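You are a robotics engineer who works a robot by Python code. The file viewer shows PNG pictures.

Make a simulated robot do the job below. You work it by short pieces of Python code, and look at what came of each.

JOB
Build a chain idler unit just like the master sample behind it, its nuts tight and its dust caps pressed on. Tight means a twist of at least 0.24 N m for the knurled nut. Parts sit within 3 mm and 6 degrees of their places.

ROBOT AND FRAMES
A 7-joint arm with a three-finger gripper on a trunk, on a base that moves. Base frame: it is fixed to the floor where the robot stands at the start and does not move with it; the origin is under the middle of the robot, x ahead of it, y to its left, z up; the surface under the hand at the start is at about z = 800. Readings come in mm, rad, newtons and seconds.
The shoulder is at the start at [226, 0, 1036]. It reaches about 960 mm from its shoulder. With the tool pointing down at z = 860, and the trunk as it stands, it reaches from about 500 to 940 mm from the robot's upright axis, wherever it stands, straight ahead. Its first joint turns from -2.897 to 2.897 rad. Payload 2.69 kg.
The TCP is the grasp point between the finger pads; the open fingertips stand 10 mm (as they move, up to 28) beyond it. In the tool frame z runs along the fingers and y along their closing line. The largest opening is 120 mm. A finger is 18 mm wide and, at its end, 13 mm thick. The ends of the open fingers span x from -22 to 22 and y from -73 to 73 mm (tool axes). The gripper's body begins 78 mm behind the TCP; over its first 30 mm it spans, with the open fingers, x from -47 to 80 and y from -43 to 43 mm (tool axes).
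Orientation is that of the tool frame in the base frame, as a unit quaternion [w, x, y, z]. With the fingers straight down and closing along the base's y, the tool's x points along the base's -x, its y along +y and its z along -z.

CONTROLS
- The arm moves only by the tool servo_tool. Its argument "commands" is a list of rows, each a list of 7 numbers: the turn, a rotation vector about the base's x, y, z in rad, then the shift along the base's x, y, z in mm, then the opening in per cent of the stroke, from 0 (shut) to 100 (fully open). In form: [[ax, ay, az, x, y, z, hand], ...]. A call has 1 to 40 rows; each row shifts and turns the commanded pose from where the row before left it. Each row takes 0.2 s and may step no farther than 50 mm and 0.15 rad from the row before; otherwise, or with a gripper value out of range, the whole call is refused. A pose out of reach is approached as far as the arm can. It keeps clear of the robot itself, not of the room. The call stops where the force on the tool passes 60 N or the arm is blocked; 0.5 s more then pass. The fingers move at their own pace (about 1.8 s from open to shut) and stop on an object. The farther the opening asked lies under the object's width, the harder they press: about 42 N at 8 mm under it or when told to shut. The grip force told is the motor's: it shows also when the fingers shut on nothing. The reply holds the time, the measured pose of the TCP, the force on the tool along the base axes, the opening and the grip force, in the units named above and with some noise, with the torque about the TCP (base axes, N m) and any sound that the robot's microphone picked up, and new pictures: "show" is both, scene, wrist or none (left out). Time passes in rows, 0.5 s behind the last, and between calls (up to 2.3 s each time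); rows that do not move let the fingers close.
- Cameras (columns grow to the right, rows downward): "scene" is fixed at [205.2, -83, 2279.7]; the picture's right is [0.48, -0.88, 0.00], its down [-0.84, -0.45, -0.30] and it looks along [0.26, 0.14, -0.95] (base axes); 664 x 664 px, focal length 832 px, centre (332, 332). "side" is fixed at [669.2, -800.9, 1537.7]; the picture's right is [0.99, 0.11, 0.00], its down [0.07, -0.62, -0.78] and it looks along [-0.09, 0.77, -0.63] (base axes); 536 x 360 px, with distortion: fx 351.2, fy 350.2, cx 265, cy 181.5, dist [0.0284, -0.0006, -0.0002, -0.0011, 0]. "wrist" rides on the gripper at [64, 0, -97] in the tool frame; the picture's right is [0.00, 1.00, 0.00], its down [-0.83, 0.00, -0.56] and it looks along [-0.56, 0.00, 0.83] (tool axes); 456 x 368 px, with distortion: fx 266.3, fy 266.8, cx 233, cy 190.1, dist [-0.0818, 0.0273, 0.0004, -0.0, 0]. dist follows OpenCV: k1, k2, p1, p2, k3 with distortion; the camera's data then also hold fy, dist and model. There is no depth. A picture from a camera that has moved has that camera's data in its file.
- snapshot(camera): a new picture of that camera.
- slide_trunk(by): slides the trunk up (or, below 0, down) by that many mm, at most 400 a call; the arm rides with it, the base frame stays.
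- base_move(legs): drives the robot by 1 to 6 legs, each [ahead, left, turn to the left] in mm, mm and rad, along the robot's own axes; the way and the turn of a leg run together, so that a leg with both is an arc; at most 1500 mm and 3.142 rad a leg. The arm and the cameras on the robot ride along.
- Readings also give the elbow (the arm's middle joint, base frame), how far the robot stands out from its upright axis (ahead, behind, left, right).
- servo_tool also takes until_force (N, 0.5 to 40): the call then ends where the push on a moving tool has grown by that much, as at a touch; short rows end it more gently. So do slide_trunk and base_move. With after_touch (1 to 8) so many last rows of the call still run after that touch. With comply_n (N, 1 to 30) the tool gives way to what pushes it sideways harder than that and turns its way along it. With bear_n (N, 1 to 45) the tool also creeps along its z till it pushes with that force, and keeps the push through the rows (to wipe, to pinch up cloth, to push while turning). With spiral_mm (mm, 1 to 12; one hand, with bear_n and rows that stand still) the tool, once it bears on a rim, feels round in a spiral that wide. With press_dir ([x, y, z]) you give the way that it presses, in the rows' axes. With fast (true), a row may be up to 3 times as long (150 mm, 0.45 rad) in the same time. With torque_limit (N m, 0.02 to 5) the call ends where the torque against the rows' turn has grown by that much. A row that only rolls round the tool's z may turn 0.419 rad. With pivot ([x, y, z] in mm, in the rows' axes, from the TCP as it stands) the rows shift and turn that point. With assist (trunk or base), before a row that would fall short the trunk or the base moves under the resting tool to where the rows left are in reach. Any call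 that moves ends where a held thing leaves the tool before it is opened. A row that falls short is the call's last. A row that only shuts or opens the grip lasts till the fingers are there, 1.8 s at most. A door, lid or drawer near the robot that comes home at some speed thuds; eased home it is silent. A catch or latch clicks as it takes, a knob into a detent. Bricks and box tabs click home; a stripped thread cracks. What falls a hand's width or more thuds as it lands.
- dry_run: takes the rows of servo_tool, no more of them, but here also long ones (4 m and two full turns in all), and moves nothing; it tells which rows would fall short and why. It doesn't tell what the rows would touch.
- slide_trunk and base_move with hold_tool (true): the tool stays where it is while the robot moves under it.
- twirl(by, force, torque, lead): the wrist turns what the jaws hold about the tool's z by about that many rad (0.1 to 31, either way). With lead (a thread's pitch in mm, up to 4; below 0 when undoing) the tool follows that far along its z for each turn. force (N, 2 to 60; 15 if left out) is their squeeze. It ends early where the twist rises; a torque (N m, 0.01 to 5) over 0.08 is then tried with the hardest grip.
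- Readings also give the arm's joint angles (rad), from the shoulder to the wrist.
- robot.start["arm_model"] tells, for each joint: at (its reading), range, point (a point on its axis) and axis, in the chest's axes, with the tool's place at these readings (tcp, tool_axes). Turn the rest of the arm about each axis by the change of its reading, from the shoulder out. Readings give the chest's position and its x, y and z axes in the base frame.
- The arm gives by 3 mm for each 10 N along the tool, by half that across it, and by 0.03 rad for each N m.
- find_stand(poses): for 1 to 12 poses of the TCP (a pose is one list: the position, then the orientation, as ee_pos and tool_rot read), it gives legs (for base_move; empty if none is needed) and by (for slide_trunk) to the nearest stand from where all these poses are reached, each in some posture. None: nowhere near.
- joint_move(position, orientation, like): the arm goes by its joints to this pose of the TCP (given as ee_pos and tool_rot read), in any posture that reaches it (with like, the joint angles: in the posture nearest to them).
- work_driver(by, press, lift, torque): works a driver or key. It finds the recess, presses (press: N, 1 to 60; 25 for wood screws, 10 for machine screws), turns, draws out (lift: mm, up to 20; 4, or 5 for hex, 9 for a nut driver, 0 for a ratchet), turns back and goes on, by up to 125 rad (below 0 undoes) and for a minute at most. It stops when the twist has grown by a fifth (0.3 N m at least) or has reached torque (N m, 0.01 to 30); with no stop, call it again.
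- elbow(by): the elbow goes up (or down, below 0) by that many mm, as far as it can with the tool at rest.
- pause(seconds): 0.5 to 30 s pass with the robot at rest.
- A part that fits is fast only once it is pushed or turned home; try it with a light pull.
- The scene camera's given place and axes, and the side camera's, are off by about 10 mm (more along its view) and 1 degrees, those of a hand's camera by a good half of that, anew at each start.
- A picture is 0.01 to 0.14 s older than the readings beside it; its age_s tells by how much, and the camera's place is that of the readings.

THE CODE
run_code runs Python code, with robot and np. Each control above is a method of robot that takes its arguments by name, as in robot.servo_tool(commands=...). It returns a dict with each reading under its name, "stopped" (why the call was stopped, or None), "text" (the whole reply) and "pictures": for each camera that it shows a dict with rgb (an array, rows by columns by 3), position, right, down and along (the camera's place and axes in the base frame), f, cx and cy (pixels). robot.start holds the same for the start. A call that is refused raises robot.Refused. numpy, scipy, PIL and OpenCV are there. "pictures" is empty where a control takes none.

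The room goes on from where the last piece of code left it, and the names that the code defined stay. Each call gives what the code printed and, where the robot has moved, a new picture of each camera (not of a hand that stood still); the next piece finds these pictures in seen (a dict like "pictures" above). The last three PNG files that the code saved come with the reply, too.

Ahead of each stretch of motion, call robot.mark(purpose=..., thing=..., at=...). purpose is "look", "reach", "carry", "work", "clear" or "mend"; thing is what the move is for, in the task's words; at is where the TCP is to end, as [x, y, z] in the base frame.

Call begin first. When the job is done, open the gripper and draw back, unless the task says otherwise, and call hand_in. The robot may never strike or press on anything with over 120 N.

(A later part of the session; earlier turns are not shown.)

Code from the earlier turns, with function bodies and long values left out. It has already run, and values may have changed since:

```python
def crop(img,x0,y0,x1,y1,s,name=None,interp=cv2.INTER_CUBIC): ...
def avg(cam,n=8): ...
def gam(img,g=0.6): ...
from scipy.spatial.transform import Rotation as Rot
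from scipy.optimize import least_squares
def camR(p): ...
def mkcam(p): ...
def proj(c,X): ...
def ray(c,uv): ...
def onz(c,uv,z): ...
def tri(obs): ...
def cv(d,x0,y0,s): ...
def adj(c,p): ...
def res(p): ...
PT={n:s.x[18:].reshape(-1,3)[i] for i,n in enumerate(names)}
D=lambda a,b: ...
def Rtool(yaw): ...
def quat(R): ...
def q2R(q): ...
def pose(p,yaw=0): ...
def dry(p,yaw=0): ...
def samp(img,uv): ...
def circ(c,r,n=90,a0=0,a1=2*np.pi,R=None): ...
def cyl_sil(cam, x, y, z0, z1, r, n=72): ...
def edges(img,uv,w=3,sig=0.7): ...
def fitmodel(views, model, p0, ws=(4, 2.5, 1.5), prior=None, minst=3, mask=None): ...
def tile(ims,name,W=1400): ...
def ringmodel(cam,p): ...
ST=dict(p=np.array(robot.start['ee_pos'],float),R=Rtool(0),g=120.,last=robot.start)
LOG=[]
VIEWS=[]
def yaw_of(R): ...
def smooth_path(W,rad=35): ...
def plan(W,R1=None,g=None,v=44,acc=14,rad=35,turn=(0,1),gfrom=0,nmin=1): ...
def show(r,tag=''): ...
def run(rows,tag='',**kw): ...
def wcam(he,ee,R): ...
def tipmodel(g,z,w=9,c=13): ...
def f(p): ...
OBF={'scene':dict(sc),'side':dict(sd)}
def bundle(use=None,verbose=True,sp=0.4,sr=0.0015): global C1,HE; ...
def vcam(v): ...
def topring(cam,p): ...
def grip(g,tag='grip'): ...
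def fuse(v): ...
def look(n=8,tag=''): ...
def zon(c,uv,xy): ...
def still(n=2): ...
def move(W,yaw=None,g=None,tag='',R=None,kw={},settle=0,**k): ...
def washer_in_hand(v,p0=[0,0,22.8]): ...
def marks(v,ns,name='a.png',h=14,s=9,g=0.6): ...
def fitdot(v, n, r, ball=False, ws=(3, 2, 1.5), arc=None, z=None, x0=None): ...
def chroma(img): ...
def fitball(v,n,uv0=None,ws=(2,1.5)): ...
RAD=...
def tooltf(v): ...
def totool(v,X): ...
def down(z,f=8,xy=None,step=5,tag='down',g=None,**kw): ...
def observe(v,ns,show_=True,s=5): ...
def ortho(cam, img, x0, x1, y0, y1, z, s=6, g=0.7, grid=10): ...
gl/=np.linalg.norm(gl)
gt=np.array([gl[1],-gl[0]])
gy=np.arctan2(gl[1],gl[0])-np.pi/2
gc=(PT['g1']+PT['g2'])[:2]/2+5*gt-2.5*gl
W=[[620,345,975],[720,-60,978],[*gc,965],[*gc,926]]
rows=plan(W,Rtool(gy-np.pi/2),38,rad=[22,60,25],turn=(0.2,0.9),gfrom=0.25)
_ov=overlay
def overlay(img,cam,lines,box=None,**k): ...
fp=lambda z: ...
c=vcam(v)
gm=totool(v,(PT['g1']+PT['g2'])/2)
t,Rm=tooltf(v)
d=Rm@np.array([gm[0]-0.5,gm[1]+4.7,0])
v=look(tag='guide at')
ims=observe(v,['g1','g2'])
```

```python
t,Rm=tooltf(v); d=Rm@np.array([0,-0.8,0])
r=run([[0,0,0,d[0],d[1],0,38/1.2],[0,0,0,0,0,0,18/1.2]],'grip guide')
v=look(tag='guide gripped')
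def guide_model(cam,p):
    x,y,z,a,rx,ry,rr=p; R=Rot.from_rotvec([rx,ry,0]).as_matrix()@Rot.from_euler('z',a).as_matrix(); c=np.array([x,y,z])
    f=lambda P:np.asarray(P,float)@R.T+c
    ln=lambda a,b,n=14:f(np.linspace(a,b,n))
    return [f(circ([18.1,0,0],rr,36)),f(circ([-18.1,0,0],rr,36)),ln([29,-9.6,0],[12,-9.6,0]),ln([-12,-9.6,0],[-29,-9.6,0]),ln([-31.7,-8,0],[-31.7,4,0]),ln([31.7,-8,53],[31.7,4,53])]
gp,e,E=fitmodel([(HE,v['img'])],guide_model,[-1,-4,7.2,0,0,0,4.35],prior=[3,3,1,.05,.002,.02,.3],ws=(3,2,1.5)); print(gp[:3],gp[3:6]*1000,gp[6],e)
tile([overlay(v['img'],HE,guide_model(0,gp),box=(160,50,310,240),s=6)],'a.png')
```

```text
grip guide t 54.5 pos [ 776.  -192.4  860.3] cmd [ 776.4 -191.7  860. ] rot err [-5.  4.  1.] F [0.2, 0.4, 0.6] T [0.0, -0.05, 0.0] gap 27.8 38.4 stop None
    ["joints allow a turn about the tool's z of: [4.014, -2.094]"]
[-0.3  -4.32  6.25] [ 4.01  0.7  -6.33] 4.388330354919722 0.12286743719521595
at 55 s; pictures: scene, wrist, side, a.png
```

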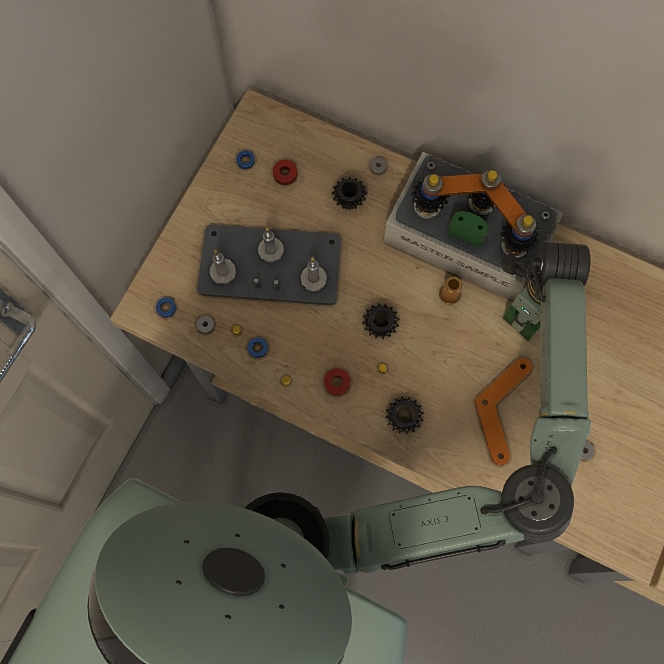

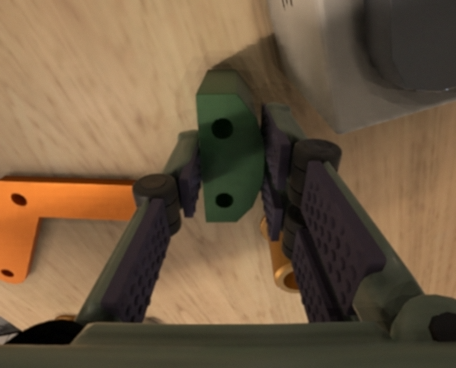

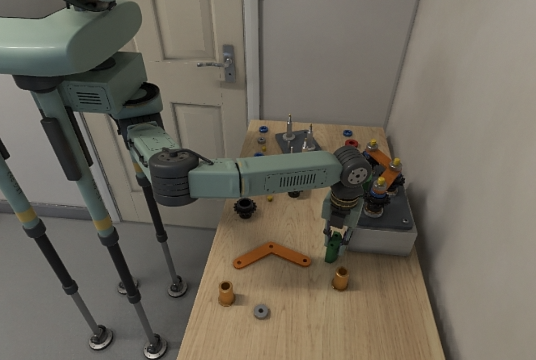

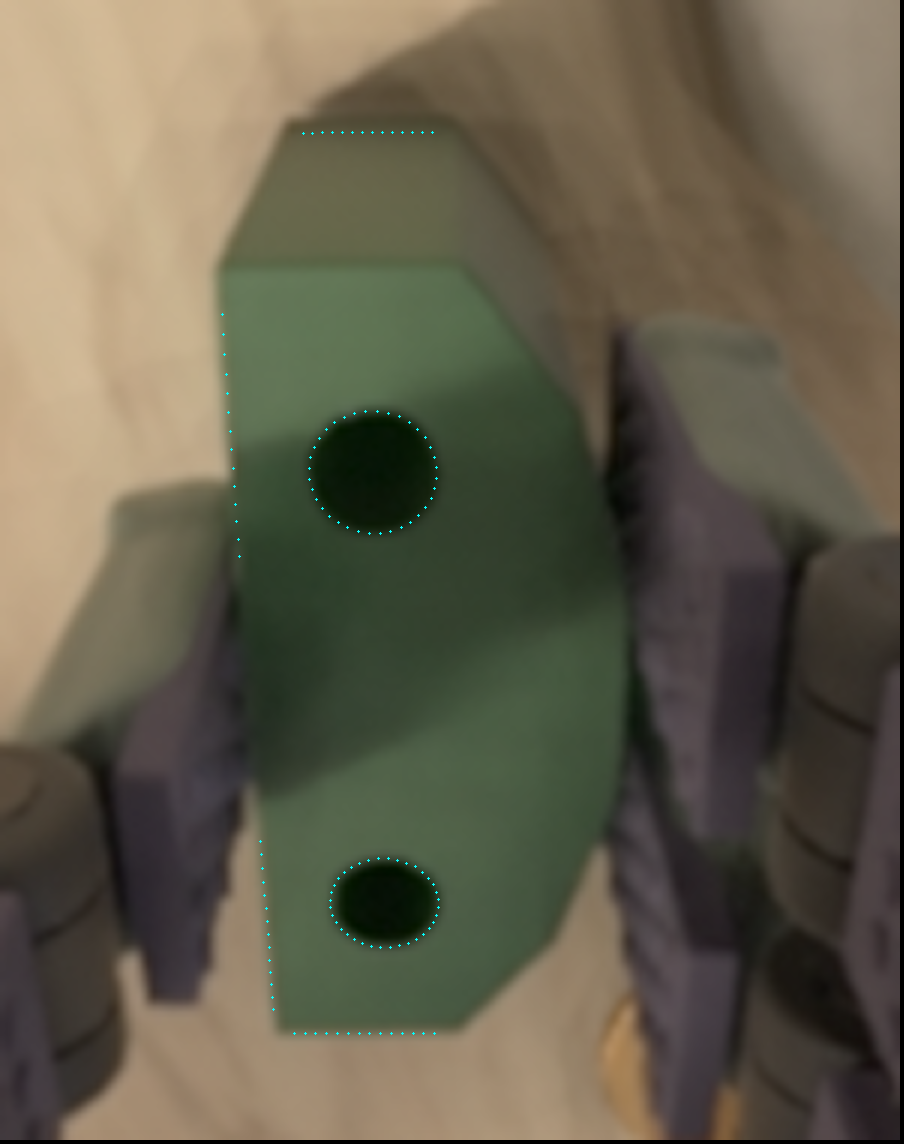

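```python
pl=(PT['tipL']-PT['tipR'])[:2]; pyaw=np.arctan2(pl[1],pl[0])-np.pi/2; print(np.degrees(pyaw))
pc=(PT['pin1']+PT['pin2'])/2
yaw=pyaw-np.pi/2+gp[3]-0.001
tg=pc-Rtool(yaw)@np.array([gp[0],gp[1],0])+[0,0.8,0]; print(tg)
W=[[776.4,-191.7,945],[725,-60,995],[tg[0],tg[1],1000],[tg[0],tg[1],909]]
rows=plan(W,Rtool(yaw),18,rad=[20,60,25],turn=(0.2,0.8)); t=robot.dry_run(commands=rows)['text']; print(len(rows),t)
assert 'every row' in t
robot.mark(purpose='carry',thing='chain guide',at=[tg[0],tg[1],871])
r=run(rows+[[0,0,0,0,0,0,18/1.2]]*2,'guide to pins')
v=look(tag='guide over pins')
tile([overlay(v['img'],vcam(v),[np.array([PT[n] for n in PT if np.linalg.norm(PT[n][:2]-tg[:2])<300])],box=(0,0,456,368),s=3)],'a.png')
```

```text
21.719545851824417
[635.43 260.79 841.14]
18 every row is in reach
guide to pins t 58.6 pos [636.8 262.3 907. ] cmd [635.4 260.8 909. ] rot err [0. 0. 7.] F [-0.2, -0.3, -1.4] T [0.03, 0.0, -0.03] gap 27.8 38.4 stop None
    ['mean force: [0.35, 0.18, -1.06]', "joints allow a turn about the tool's z of: [3.491, -2.443]"]
at 59 s; pictures: scene, wrist, side, a.png
```

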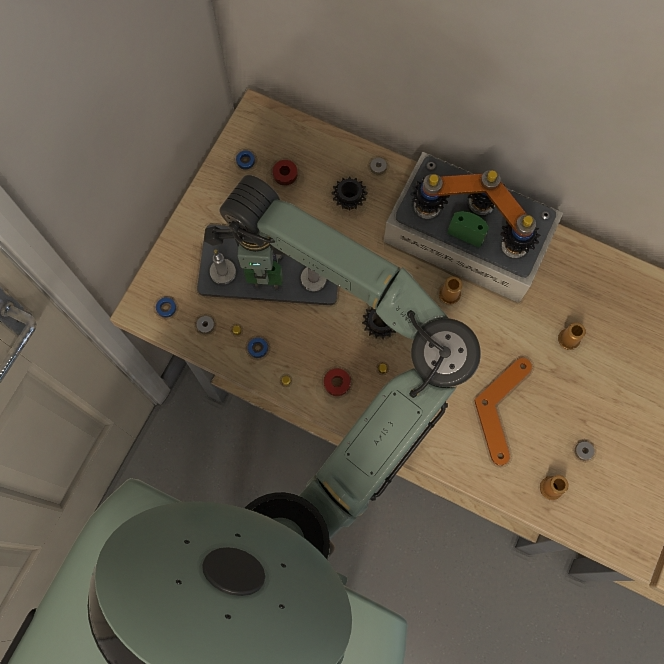

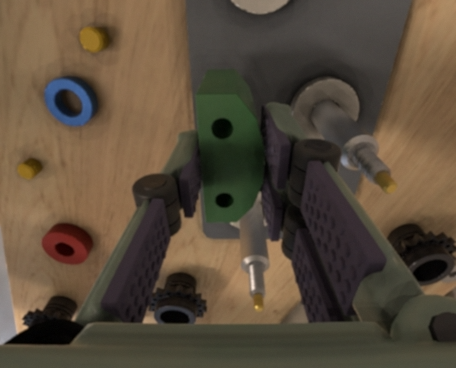

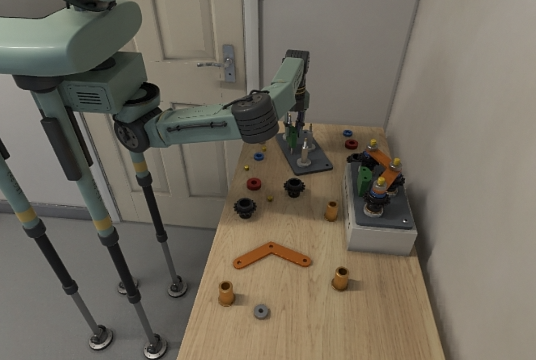

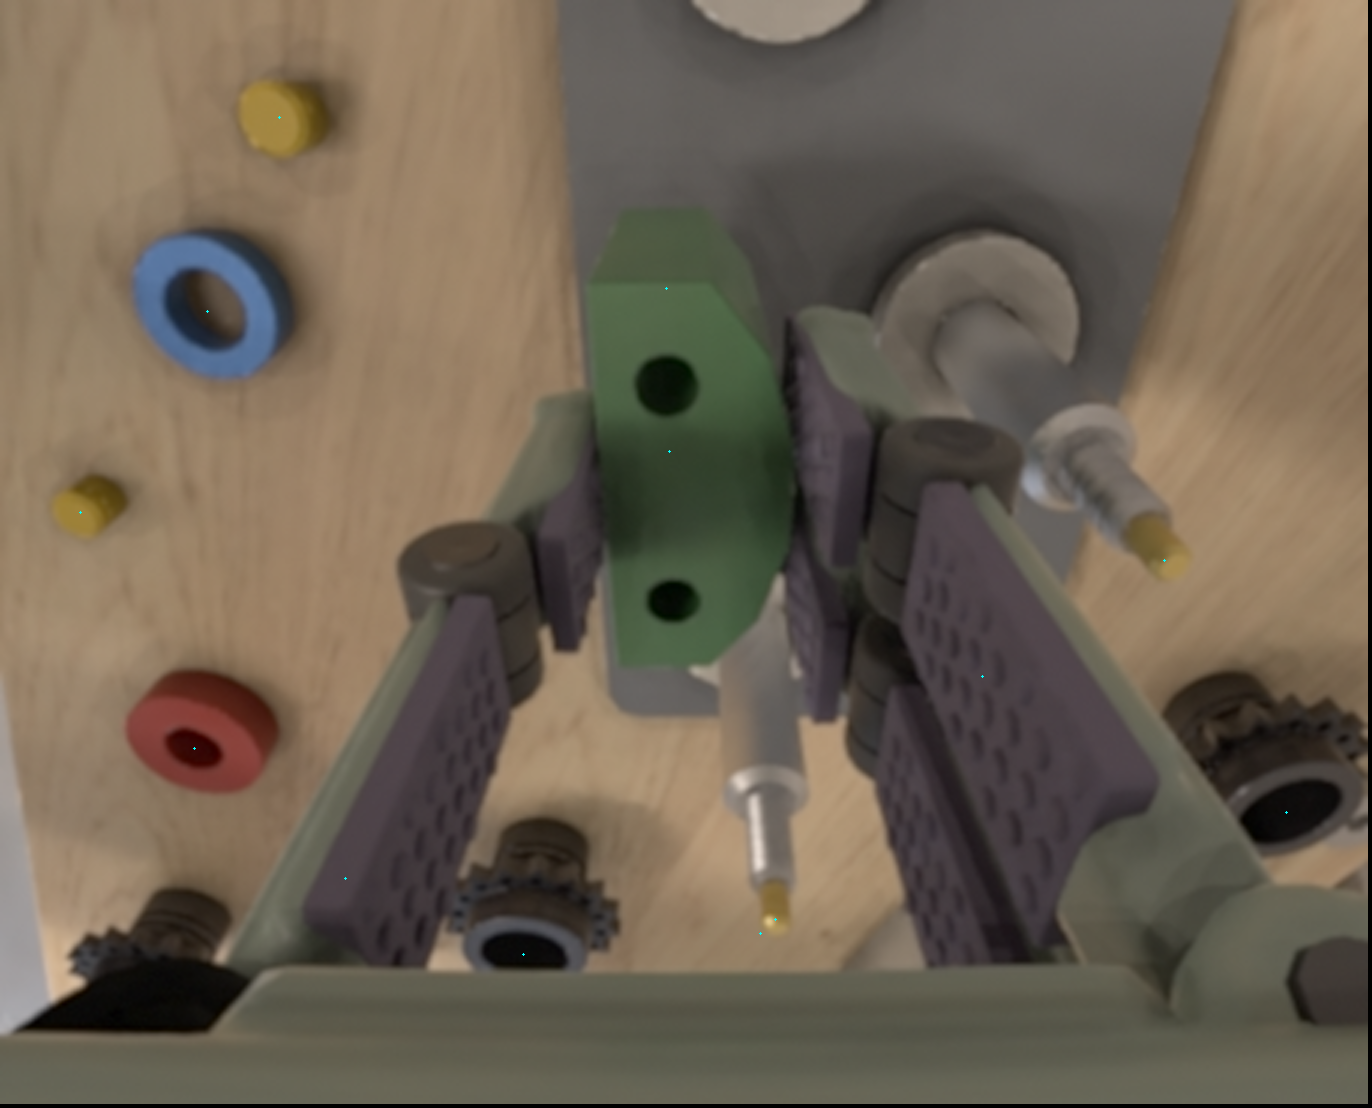

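```python
for u in VIEWS:
    if u['tag']=='guide at': u['obs']={}
ims=observe(v,['tipM','tipR','blue3','red2','sprC'])
v['obs']['cap1']=np.array([271,120])/3; v['obs']['cap2']=np.array([79,513])/3
for n in ['cap1','cap2','cap3']:
    for o in [OBF['scene'],OBF['side'],VIEWS[0]['obs']]: pass
bundle(verbose=True)
def guide_model(cam,p):
    x,y,z,a,rx,ry,rr=p; R=Rot.from_rotvec([rx,ry,0]).as_matrix()@Rot.from_euler('z',a).as_matrix(); c=np.array([x,y,z])
    f=lambda P:np.asarray(P,float)@R.T+c
    ln=lambda a,b,n=14:f(np.linspace(a,b,n))
    return [f(circ([18.1,0,0],rr,36)),f(circ([-18.1,0,0],rr,36)),ln([29,-9.8,0],[12,-9.8,0]),ln([-12,-9.8,0],[-29,-9.8,0]),ln([-31.7,-8,0],[-31.7,4,0]),ln([31.7,-8,0],[31.7,4,0]),ln([31.7,-8,54],[31.7,4,54]),ln([31.7,-9.8,5],[31.7,-9.8,50])]
gp,e,E=fitmodel([(HE,v['img'])],guide_model,gp,prior=[3,3,1,.05,.02,.02,.3],ws=(3,2,1.5)); print(gp[:3],gp[3:6]*1000,gp[6],e)
print('pins in tool',totool(v,PT['pin1']),totool(v,PT['pin2']),tooltf(v)[0])
tile([overlay(v['img'],HE,guide_model(0,gp),box=(160,50,310,240),s=5)]+ims,'a.png')
```

```text
tipM r 2.93 e 0.1 d [0.13 0.37] | tipR r 3.02 e 0.17 d [-0.37  0.38] | blue3 r 10.38 e 0.1 d [-0.41  0.  ] | red2 r 9.9 e 0.11 d [-0.21 -0.4 ] | sprC r 15.62 e 0.18 d [1.04 0.39] | 
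rms 0.49 he [-1.56  4.31 -6.21] [ 57.34   0.54 -98.31] sd [1.37 1.12 0.89] [0.31 0.2  0.68] tip [ 8.61 12.94  0.88] [(120.0, np.float64(10.0)), (62.1, np.float64(25.9))]
start [0.35 0.63 0.29] [-0.15  0.24  0.55] {}
wash2 high [-0.21  0.23 -0.36] [ 0.13 -0.6  -0.15] {}
wash2 low [-0.3   0.04 -0.03] [-0.05 -0.09  0.08] {}
w1 carry [-0.15 -0.48  0.56] [-0.02 -0.03 -0.41] {}
w1 over R [-0.39 -1.05 -0.48] [ 0.09 -0.33  0.39] {}
w1 thread R [ 0.82 -0.33  0.18] [-0.09  0.19  0.31] {}
w1 seated R [ 0.19  0.21 -0.49] [-0.55  0.   -0.06] {}
after w1 [-0.16  0.41 -0.22] [-0.19  0.11 -0.03] {}
wash1 at [-0.14  0.02  0.22] [0.3  0.06 0.15] {}
w2 over M [0.28 0.1  0.71] [-0.17  0.1   0.25] {}
w2 thread M [-0.17 -0.11 -0.14] [-0.09 -0.23 -0.22] {}
wash3 hover [ 0.19  0.08 -0.14] [-0.12  0.3  -0.  ] {}
wash3 at [ 0.08 -0.17 -0.17] [ 0.11  0.09 -0.21] {}
w3 over L [-0.56  0.24  0.93] [ 0.43  0.39 -0.07] {'tipR': [0.1, 0.8]}
guide hover [ 0.02 -0.73  0.15] [ 0.13 -0.11 -0.11] {}
guide over pins [-0.29  0.46 -0.59] [ 0.19 -0.24 -0.21] {}
[ 0.31 -4.12  5.16] [ -1.46 -14.91  11.66] 4.2994169781306715 0.12459686901092282
pins in tool [16.61 -6.35 65.82] [-19.51  -6.66  65.84] [637.06 261.96 906.84]
at 59 s; pictures: a.png
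```

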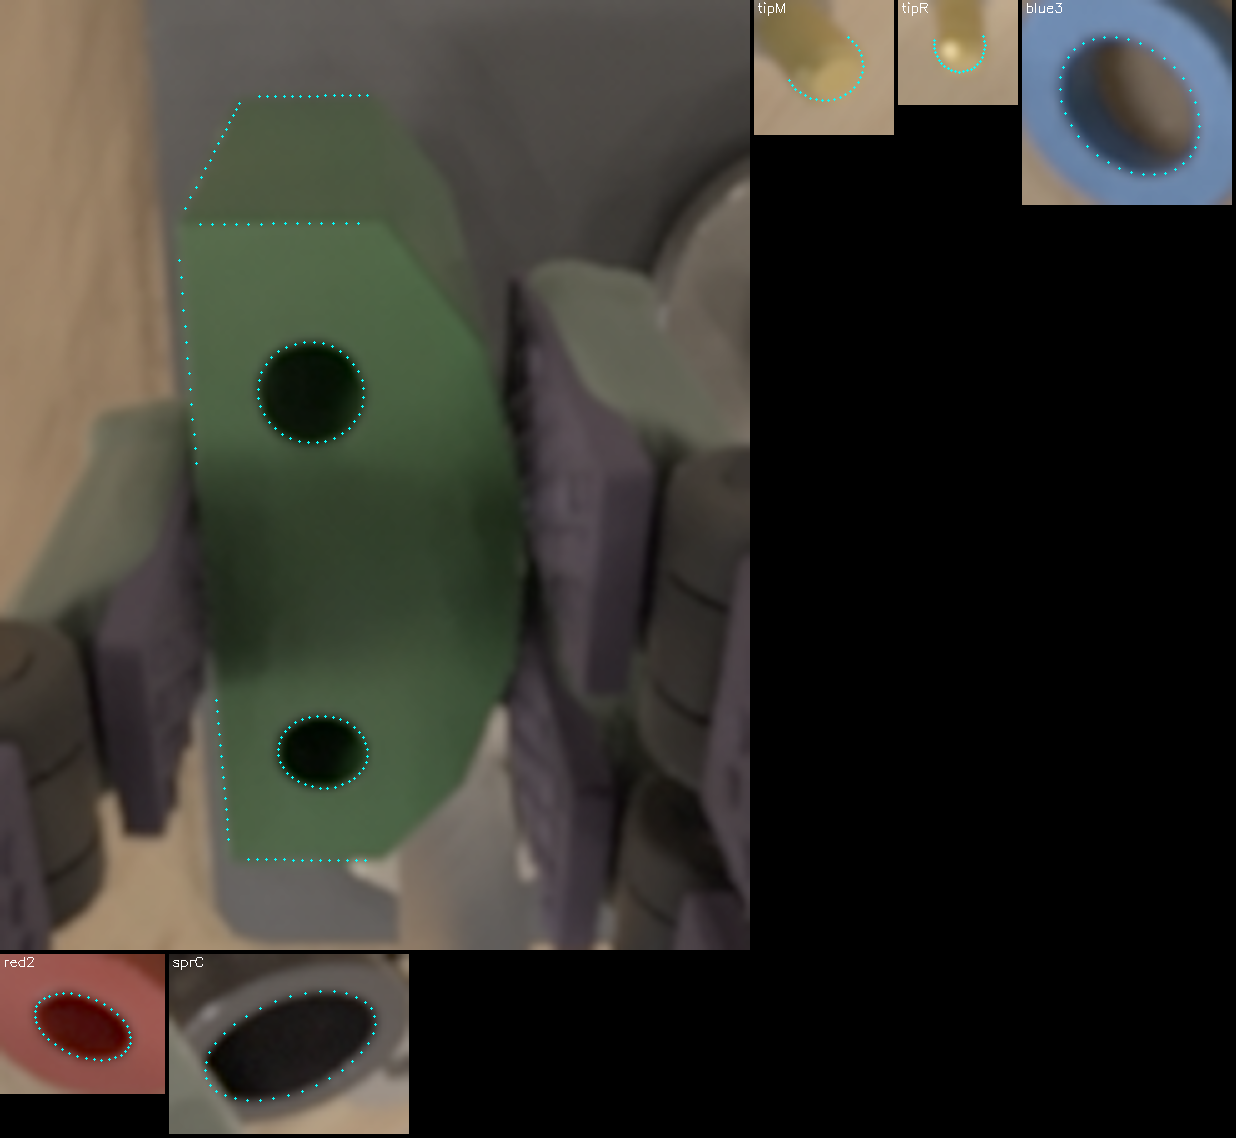

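```python
t,Rm=tooltf(v); d=Rm@np.array([-1.35,-2.5,0]); print(d)
r=run([[0,0,-0.004,d[0],d[1],-2.5,15]]+[[0,0,0,0,0,0,15]]*2,'align guide')
v=look(tag='guide aligned')
def locate(v,ns,sp=0.6,sr=0.002):
    # refine this view's tool pose against the known points only
    ims=observe(v,ns)
    def f(q):
        c=wcam(HE,v['ee']+q[3:],Rot.from_rotvec(q[:3]).as_matrix()@v['R'])
        return np.r_[((proj(c,np.array([PT[n] for n in v['obs']]))-np.array(list(v['obs'].values())))/0.35).ravel(),q[:3]/sr,q[3:]/sp]
    s=least_squares(f,np.zeros(6),loss='soft_l1'); v['dq']=s.x; print('dq',s.x[:3]*1000,s.x[3:],'res',(s.fun[:-6]*.35).round(1))
    return ims
ims=locate(v,['tipM','tipR','blue3','red2'])
print('pins in tool',totool(v,PT['pin1']),totool(v,PT['pin2']),tooltf(v)[0])
```

```text
[-1.8 -2.2 -0. ]
align guide t 59.3 pos [633.5 259.  906.5] cmd [633.6 258.6 906.5] rot err [ 0.  0. -1.] F [0.5, -0.3, -0.3] T [0.01, -0.01, 0.02] gap 27.8 38.4 stop None
    ['mean force: [-0.3, -0.18, -0.96]', "joints allow a turn about the tool's z of: [3.491, -2.443]"]
tipM r 2.94 e 0.1 d [0.08 0.21] | tipR r 3.05 e 0.13 d [-0.42  0.4 ] | blue3 r 10.43 e 0.1 d [-0.35  0.23] | red2 r 9.91 e 0.11 d [-0.45 -0.05] | 
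dq [-0.18 -0.62  0.6 ] [ 0.15 -0.28 -0.14] res [-0.2 -0.1  0.3  0.4  0.  -0.   0.  -0.1]
pins in tool [18.22 -2.83 64.49] [-17.89  -2.79  64.52] [634.23 259.03 905.51]
at 59 s; pictures: scene, wrist, side
```

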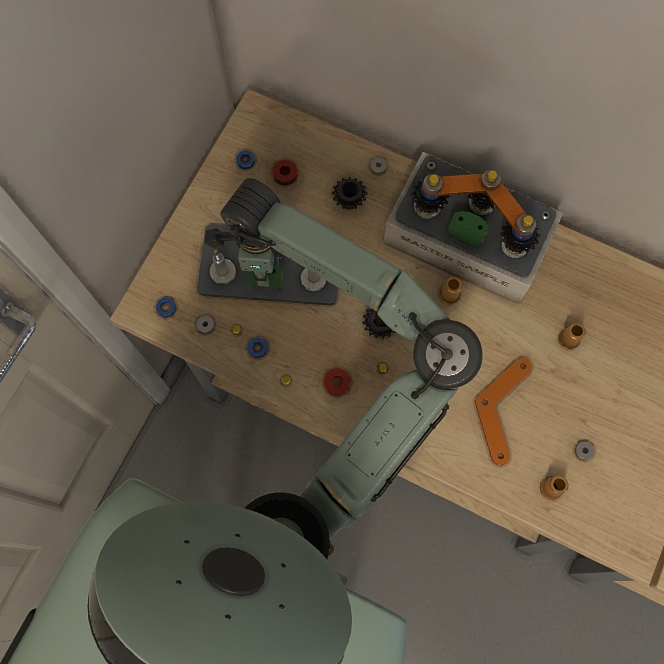

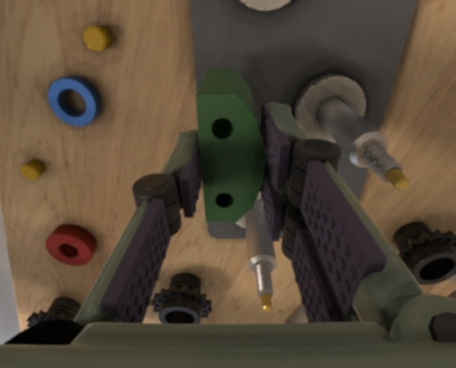

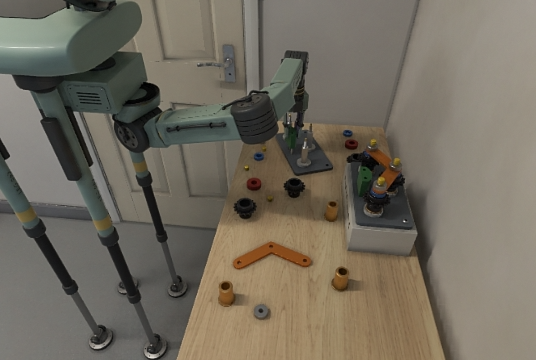

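```python
t,Rm=tooltf(v); d=Rm@np.array([0.27,1.2,0]); print(d)
rows=[[0,0,0.002,d[0],d[1],-1,15],[0,0,0,0,0,-1.5,15],[0,0,0,0,0,-2,15],[0,0,0,0,0,-2,15],[0,0,0,0,0,-2,15]]+[[0,0,0,0,0,-4,15]]*7
r=run(rows,'guide down',until_force=7)
```

```text
[1.02 0.69 0.  ]
guide down t 62.6 pos [635.5 259.  871.8] cmd [635.5 259.  871.8] rot err [-3. -1. -0.] F [1.7, 0.1, 0.6] T [-0.04, 0.0, 0.04] gap 27.8 38.1 stop stopped in row 12: the force on the tool changed by as much as was asked; the commanded pose now lies on the row's line, as far along as the tool got
    ["joints allow a turn about the tool's z of: [3.491, -2.443]", "stopped in row 12: the force on the tool changed by as much as was asked; the commanded pose now lies on the row's line, as far along as the tool got"]
at 63 s; pictures: scene, wrist, side
```

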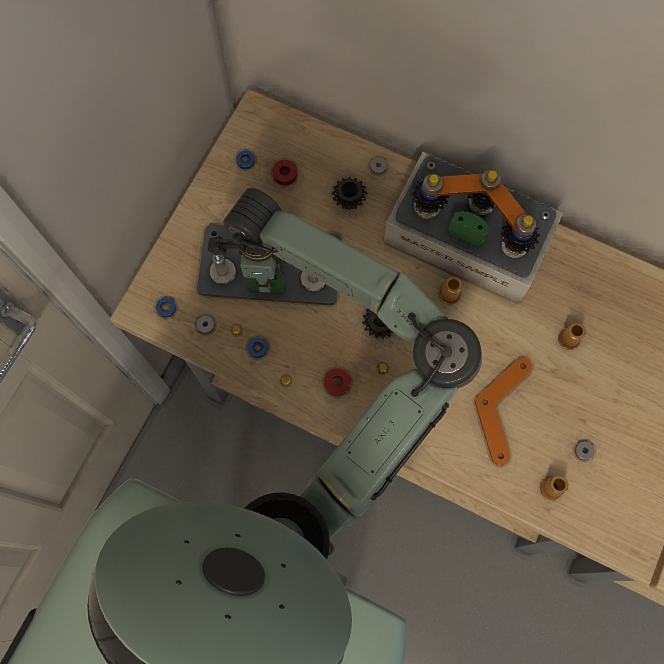

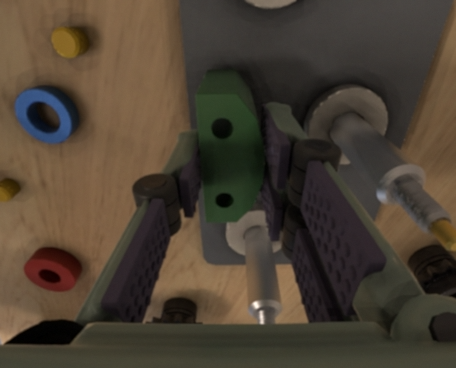

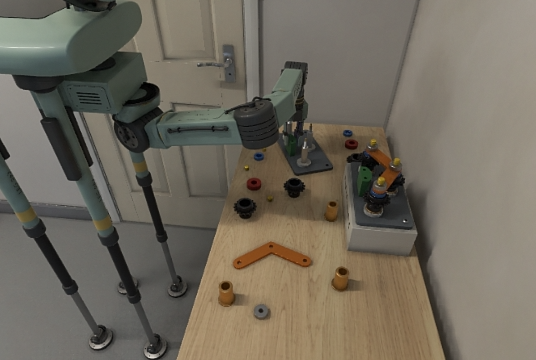

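```python
ST['p']=np.array([634.6,259.3,871.8])
import re
def run(rows,tag='',**kw):
    rows=[[float(x) for x in r] for r in rows]
    r=robot.servo_tool(commands=rows,**kw)
    m=re.search(r'row (\d+)',r['stopped']) if r['stopped'] else None
    ee=np.array(r['ee_pos'],float)
    if m and 'after_touch' not in kw:
        k=int(m.group(1)); A=np.array(rows); P=ST['p']+np.vstack([np.zeros(3),np.cumsum(A[:k,3:6],0)])
        best=None
        for i in range(max(0,k-4),k):
            d=P[i+1]-P[i]; u=np.clip((ee-P[i])@d/(d@d),0,1) if d@d>0 else 1.; q=P[i]+u*d
            if best is None or np.linalg.norm(q-ee)<=best[0]: best=(np.linalg.norm(q-ee),q,i,u)
        ST['p']=best[1]
        for j,w in enumerate(rows[:best[2]+1]): ST['R']=Rot.from_rotvec(np.array(w[:3])*(best[3] if j==best[2] else 1)).as_matrix()@ST['R']
        ST['g']=rows[k-1][6]*1.2
    else:
        for w in rows:
            ST['p']=ST['p']+w[3:6]; ST['R']=Rot.from_rotvec(w[:3]).as_matrix()@ST['R']
        ST['g']=rows[-1][6]*1.2
        if r['stopped'] or 'bear_n' in kw or 'comply_n' in kw: ST['p']=ee
    ST['last']=r; LOG.append((tag,r)); show(r,tag); return r
def show(r,tag=''):
    R=q2R(r['tool_rot'])
    print(tag,'t',r['time'],'pos',np.array(r['ee_pos']),'cmd',ST['p'].round(1),'rot err',(Rot.from_matrix(R@ST['R'].T).as_rotvec()*1000).round(0),'F',r['force'],'T',r['ft_torque'],'gap',r['finger_gap'],r['finger_force'])
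    ex=[l for l in r['text'].split('\n') if not l.startswith(('time','ee_pos','tool_rot','force:','ft_torque','finger_','joint ang','elbow','trunk','robot x','stands','chest','joints allow'))]
    if ex: print('   ',ex)
def go(W,yaw=None,g=None,tag='',settle=1,**k):
    rows=plan(W,Rtool(yaw) if yaw is not None else None,g,**k)
    rows+=[[0,0,0,0,0,0,rows[-1][6]]]*settle
    t=robot.dry_run(commands=rows)['text']
    assert 'every row' in t,t
    return run(rows,tag)
robot.mark(purpose='clear',thing='chain guide',at=[635,259,965])
r=grip(42,'release')
x,y=PT['bush1'][:2]; print(PT['bush1'])
robot.mark(purpose='reach',thing='bush',at=[x,y,853])
r=go([[634.6,259.3,975],[735,40,965],[x,y,935],[x,y,853]],yaw=0,g=42,tag='to bush1',rad=[22,50,35],turn=(0.22,0.7))
v=look(tag='bush1 at')
def bush_model(cam,p):
    x,y,z,rx,ry,ri,ro,rf,H=p; R=Rot.from_rotvec([rx,ry,0]).as_matrix(); c=np.array([x,y,z])
    return [circ(c,ri,48,R=R),circ(c,ro,30,np.pi*.55,np.pi*1.45,R=R),circ(c+R@[0,0,H],rf,30,-np.pi*.36,np.pi*.36,R=R)]
z0=v['ee'][2]-PT['bush1'][2]
bp,e,E=fitmodel([(HE,v['img'])],bush_model,[0,0,z0,0,0,10.2,15,18.5,50.5],prior=[3,3,.3,.002,.002,.5,1,1,.3],ws=(4,2.5,1.5)); print(bp,e,z0)
tile([overlay(v['img'],HE,bush_model(0,bp),box=(160,70,310,240),s=6)],'a.png')
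```

```text
release t 63.2 pos [635.4 259.  871.7] cmd [634.6 259.3 871.8] rot err [-3. -1. -0.] F [-0.8, -0.3, 0.2] T [-0.03, -0.03, -0.01] gap 42.2 0.4
    ['mean force: [0.31, -0.36, 0.02]']
[773.23 -51.29 851.41]
to bush1 t 67.7 pos [772.9 -52.8 850.8] cmd [773.2 -51.3 853. ] rot err [-2. -4.  2.] F [0.4, 0.0, 0.6] T [0.0, -0.01, 0.02] gap 42.2 0.2
[-0.77  1.59 -0.44  0.   -0.   10.21 15.01 19.35 50.36] 0.09806497956670288 -0.4873755564426574
at 68 s; pictures: scene, wrist, side, a.png
```

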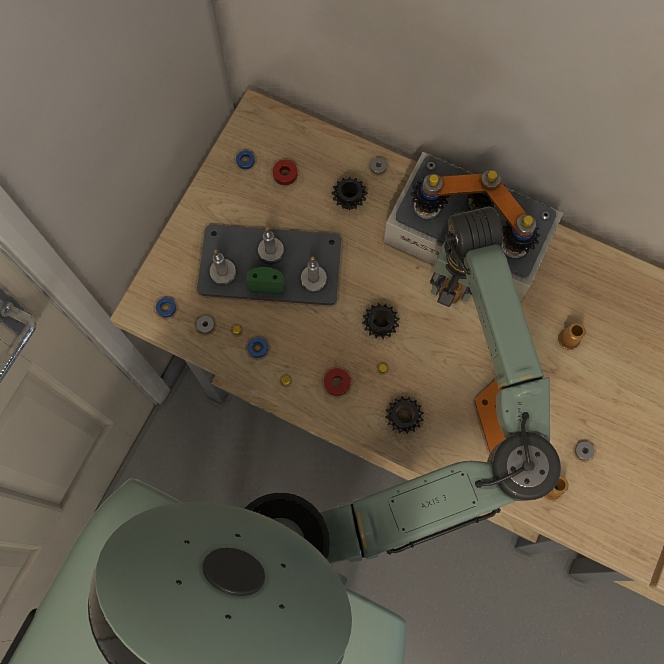

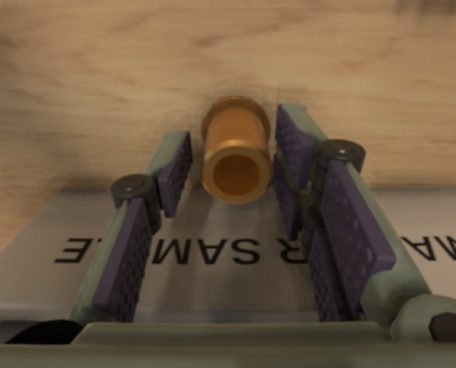

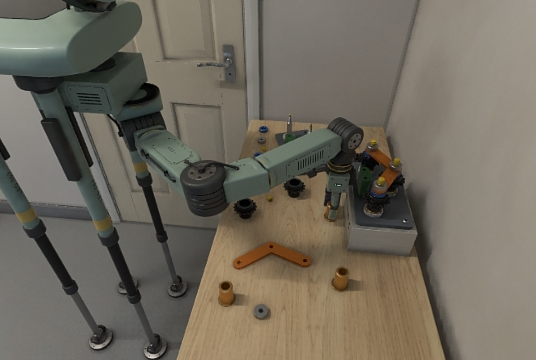

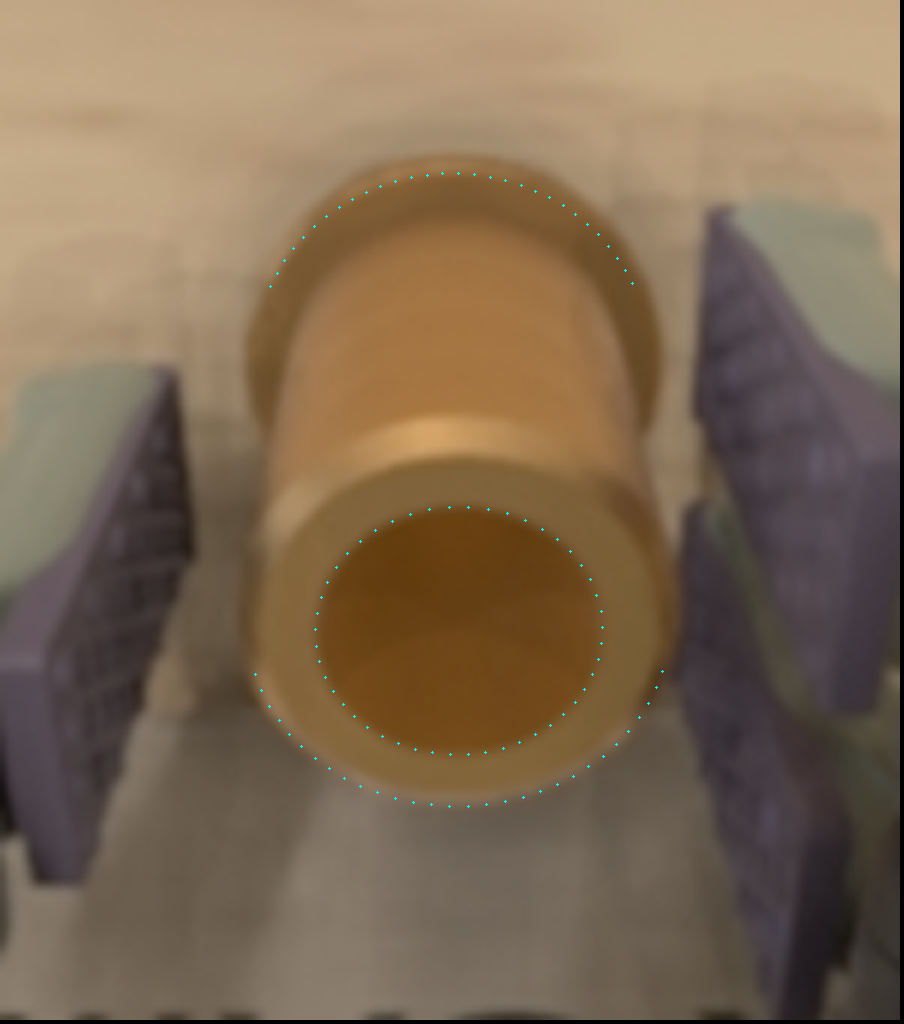

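```python
ims=observe(v,['bush1'])
bp0,e,E=fitmodel([(HE,v['img'])],bush_model,[-.77,1.59,z0,0,0,10.2,15,20.4,50.5],prior=[3,3,.3,.002,.002,.5,1,.5,.1],ws=(1.5,1.5)); print(bp0,e)
r=run([[0,0,0,0.3,0.8,0,42/1.2],[0,0,0,0,0,0,22/1.2]],'grip bush')
v=look(tag='bush1 gripped')
def bush_in_hand(v,z0,xy=(0,0)):
    p0=bp0.copy(); p0[:5]=[xy[0],xy[1],z0,0,0]
    p,e,E=fitmodel([(HE,v['img'])],lambda c,p:bush_model(c,p)[:1],p0,prior=[3,3,.3,.001,.001,.1,.01,.01,.01],ws=(4,2.5,1.5))
    p,e,E=fitmodel([(HE,v['img'])],bush_model,p,prior=[3,3,.5,.03,.03,.03,.2,.02,.02],ws=(1.6,1.5))
    b=p[:3]+Rot.from_rotvec([p[3],p[4],0]).as_matrix()@[0,0,p[8]]
    print('bush top',p[:3],'tilt',p[3:5]*1000,'bottom',b,'e',round(e,2)); return p,b
bp,bb=bush_in_hand(v,v['ee'][2]-851.4)
tile([overlay(v['img'],HE,bush_model(0,bp),box=(160,70,310,240),s=5)],'a.png')
```

```text
bush1 r 10.23 e 0.07 d [0.37 0.11] | 
[-0.69  1.6  -0.6   0.    0.03 10.29 15.23 19.79 50.53] 0.10947998943446026
grip bush t 69.0 pos [772.9 -51.7 851.6] cmd [773.5 -50.5 853. ] rot err [-2. -4.  2.] F [0.4, -0.1, 0.9] T [0.01, 0.02, -0.05] gap 30.1 40.5
bush top [-0.59  0.85  0.06] tilt [ 3.02 -8.54] bottom [-1.03  0.7  50.58] e 0.1
at 69 s; pictures: scene, wrist, side, a.png
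```

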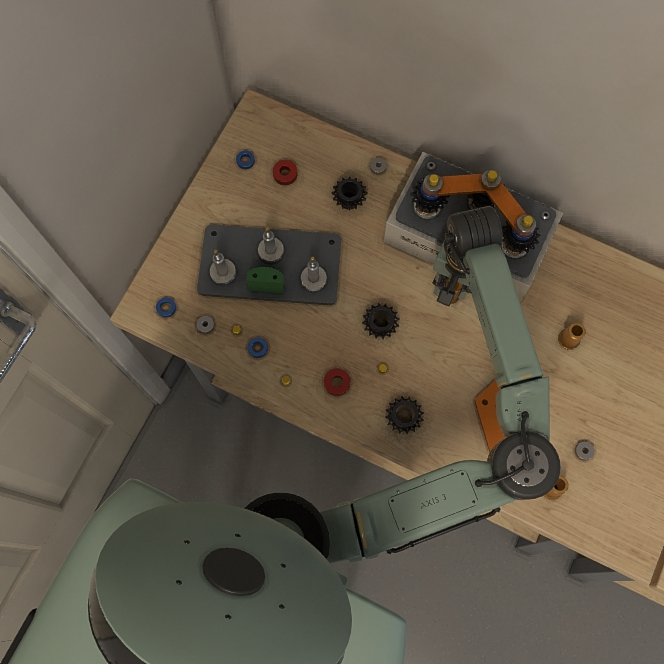

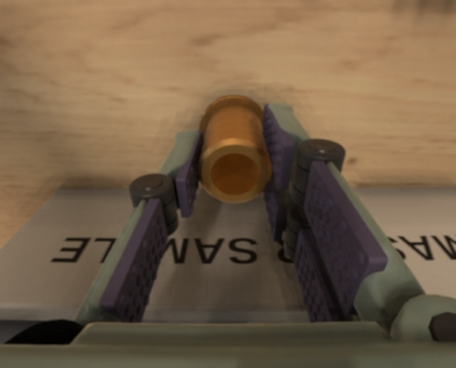

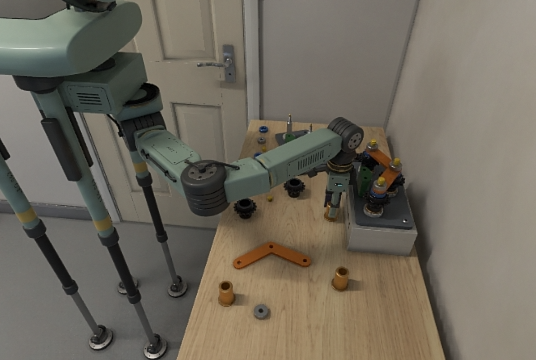

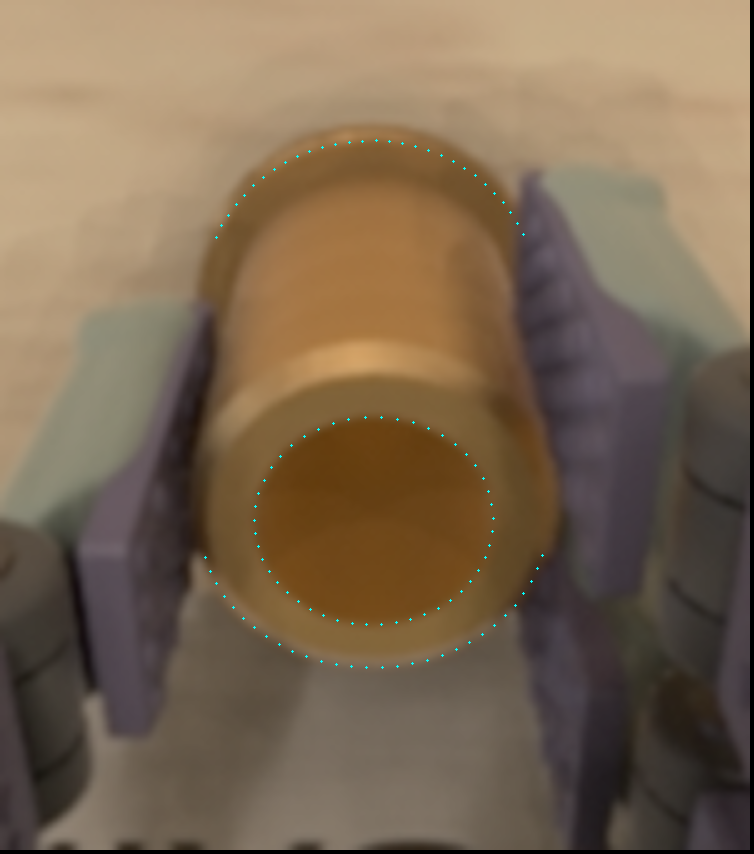

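```python
BIAS=np.array([-0.2,0.5])
def aim(stud,off,yaw=0):
    return PT[stud][:2]-(Rtool(yaw)@np.r_[off[:2],0])[:2]+BIAS
off=np.array([-0.7,0.78]); tx,ty=aim('tipM',off)
robot.mark(purpose='carry',thing='bush',at=[tx,ty,870])
r=go([[773.5,-50.5,925],[740,110,1000],[tx,ty,1005],[tx,ty,972]],tag='bush to M',rad=[30,50,20],settle=2)
v=look(tag='b1 over M')
bp,bb=bush_in_hand(v,bp[2],bp[:2])
ims=locate(v,['tipR','ph1','red1'])
print('stud in tool',totool(v,PT['tipM']),tooltf(v)[0])
tile([overlay(v['img'],vcam(v),[np.array([PT[n] for n in PT])],box=(0,0,456,368),s=2)]+ims,'a.png')
```

```text
bush to M t 72.1 pos [698.9 283.9 970.8] cmd [697.7 284.5 972. ] rot err [-2. -4.  2.] F [-0.1, -1.1, -2.0] T [-0.03, 0.0, 0.02] gap 30.1 40.4
    ['mean force: [0.25, 0.21, -2.79]']
bush top [-0.7   0.85  0.22] tilt [-4.28 -2.75] bottom [-0.84  1.07 50.74] e 0.11
tipR r 2.92 e 0.09 d [ 0.43 -0.24] | ph1 r 5.26 e 0.01 d [ 0.38 -0.13] | red1 r 10.43 e 0.24 d [-1.2  -0.94] | 
dq [ 0.47 -1.37  0.42] [-0.47  0.19  0.08] res [ 0.  -0.1 -0.2 -0.1  0.4  0.7]
stud in tool [ 0.25  0.71 56.88] [698.62 284.06 970.41]
at 72 s; pictures: scene, wrist, side, a.png
```

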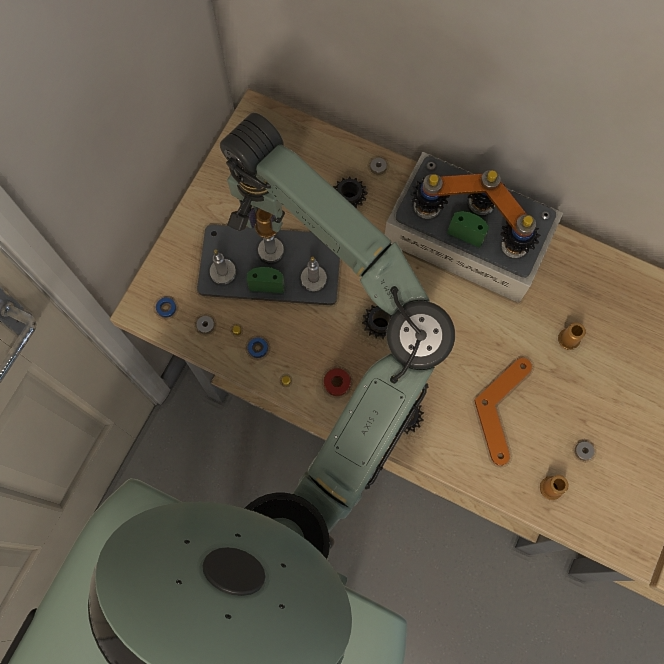

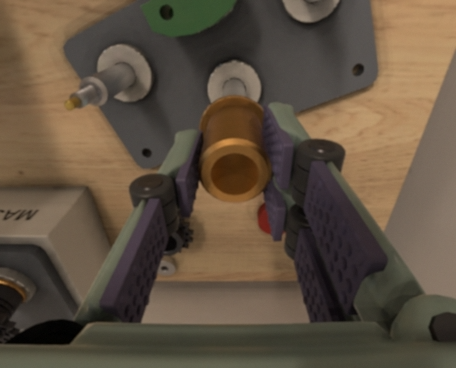

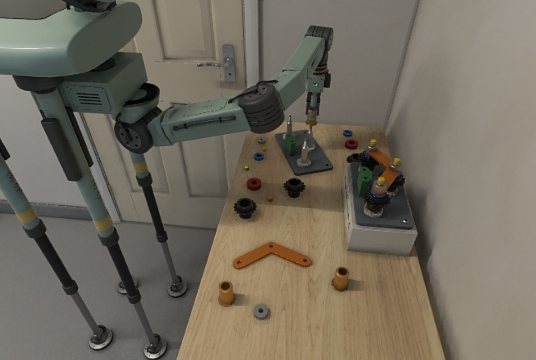

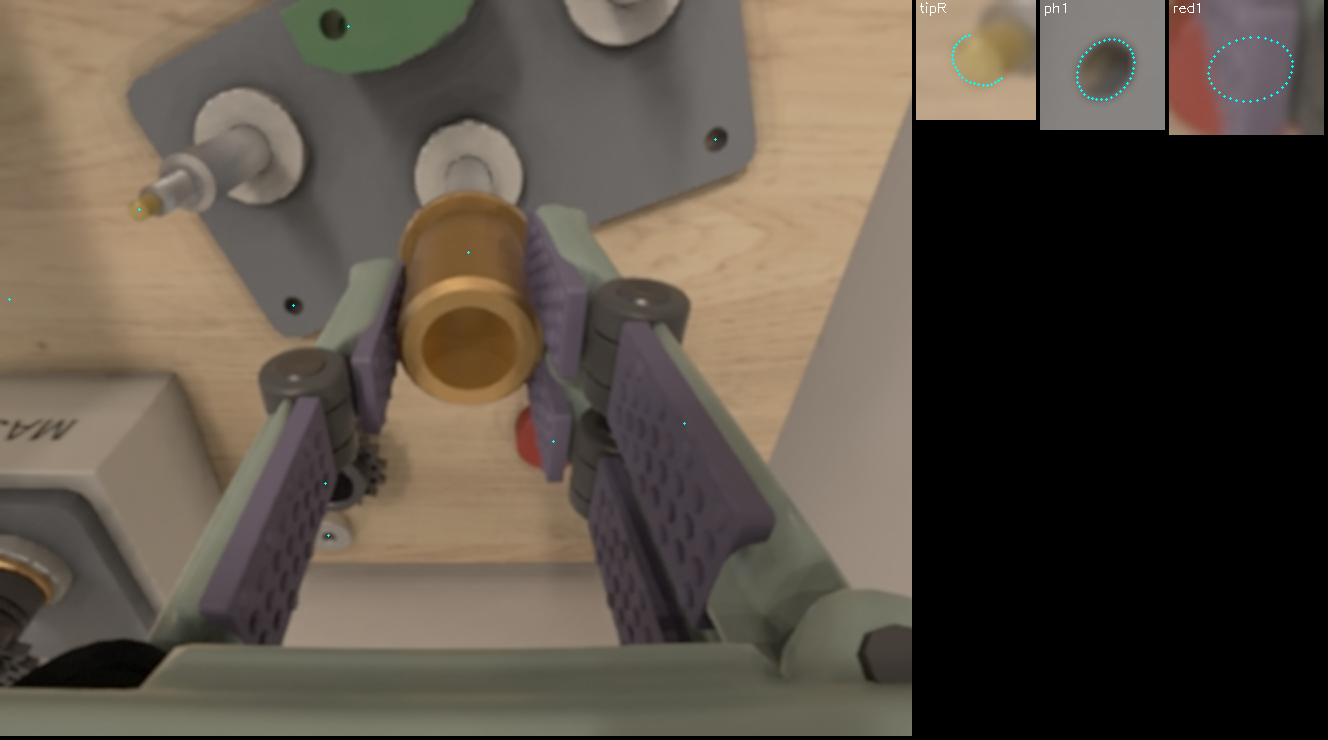

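```python
v['obs'].pop('red1'); ims=locate(v,['ph2','nutA']); tt=totool(v,PT['tipM']); print(tt)
d=v['R']@np.r_[tt[:2]-off,0]
r=down(868.5,6,xy=ST['p'][:2]+d[:2]*0.7)
```

```text
ph2 r 5.01 e 0.01 d [ 0.41 -0.06] | nutA r 4.32 e 0.09 d [1.22 0.05] | 
dq [ 0.41  0.58 -0.34] [-0.3   0.1  -0.16] res [-0.  -0.   0.  -0.   0.1 -0.  -0.  -0.1]
[ 0.31  0.81 56.64]
down t 75.4 pos [697.3 283.1 913.5] cmd [697.  284.5 913.5] rot err [-4. -6. -2.] F [4.2, 0.6, -1.6] T [0.03, -0.12, 0.01] gap 30.1 40.0
    ["stopped in row 14: the force on the tool changed by as much as was asked; the commanded pose now lies on the row's line, as far along as the tool got"]
at 75 s; pictures: scene, wrist, side
```

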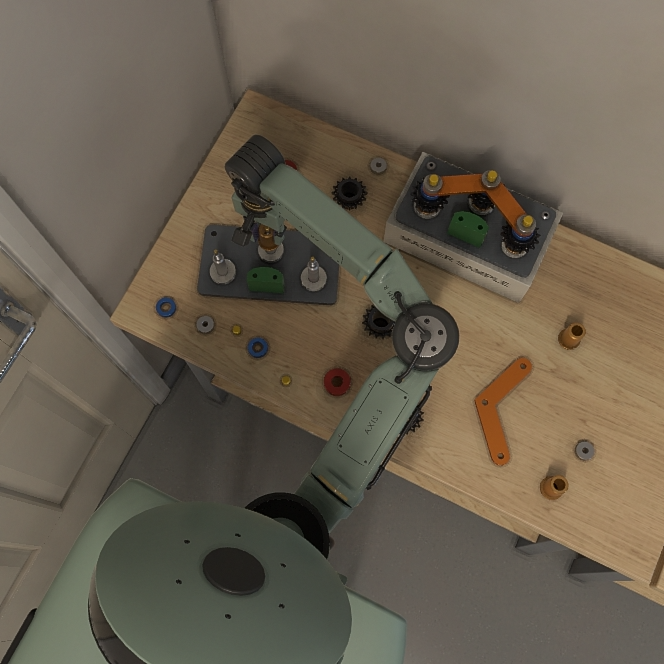

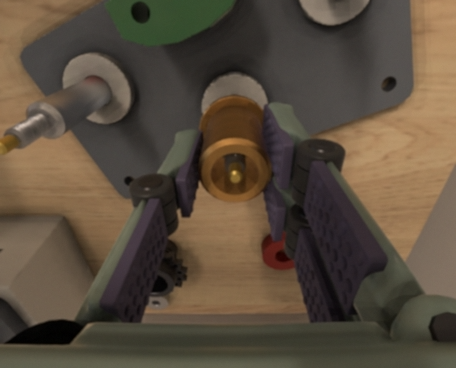

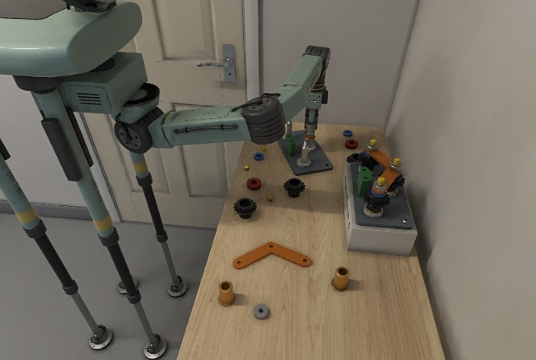

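```python
r=down(868,9,xy=ST['p'][:2]+[0.9,0.0])
```

```text
down t 77.7 pos [696.5 283.7 872.2] cmd [697.9 284.5 868. ] rot err [-2. -4.  0.] F [3.0, 1.8, 6.4] T [-0.05, -0.02, 0.02] gap 30.1 40.7
at 78 s; pictures: scene, wrist, side
```

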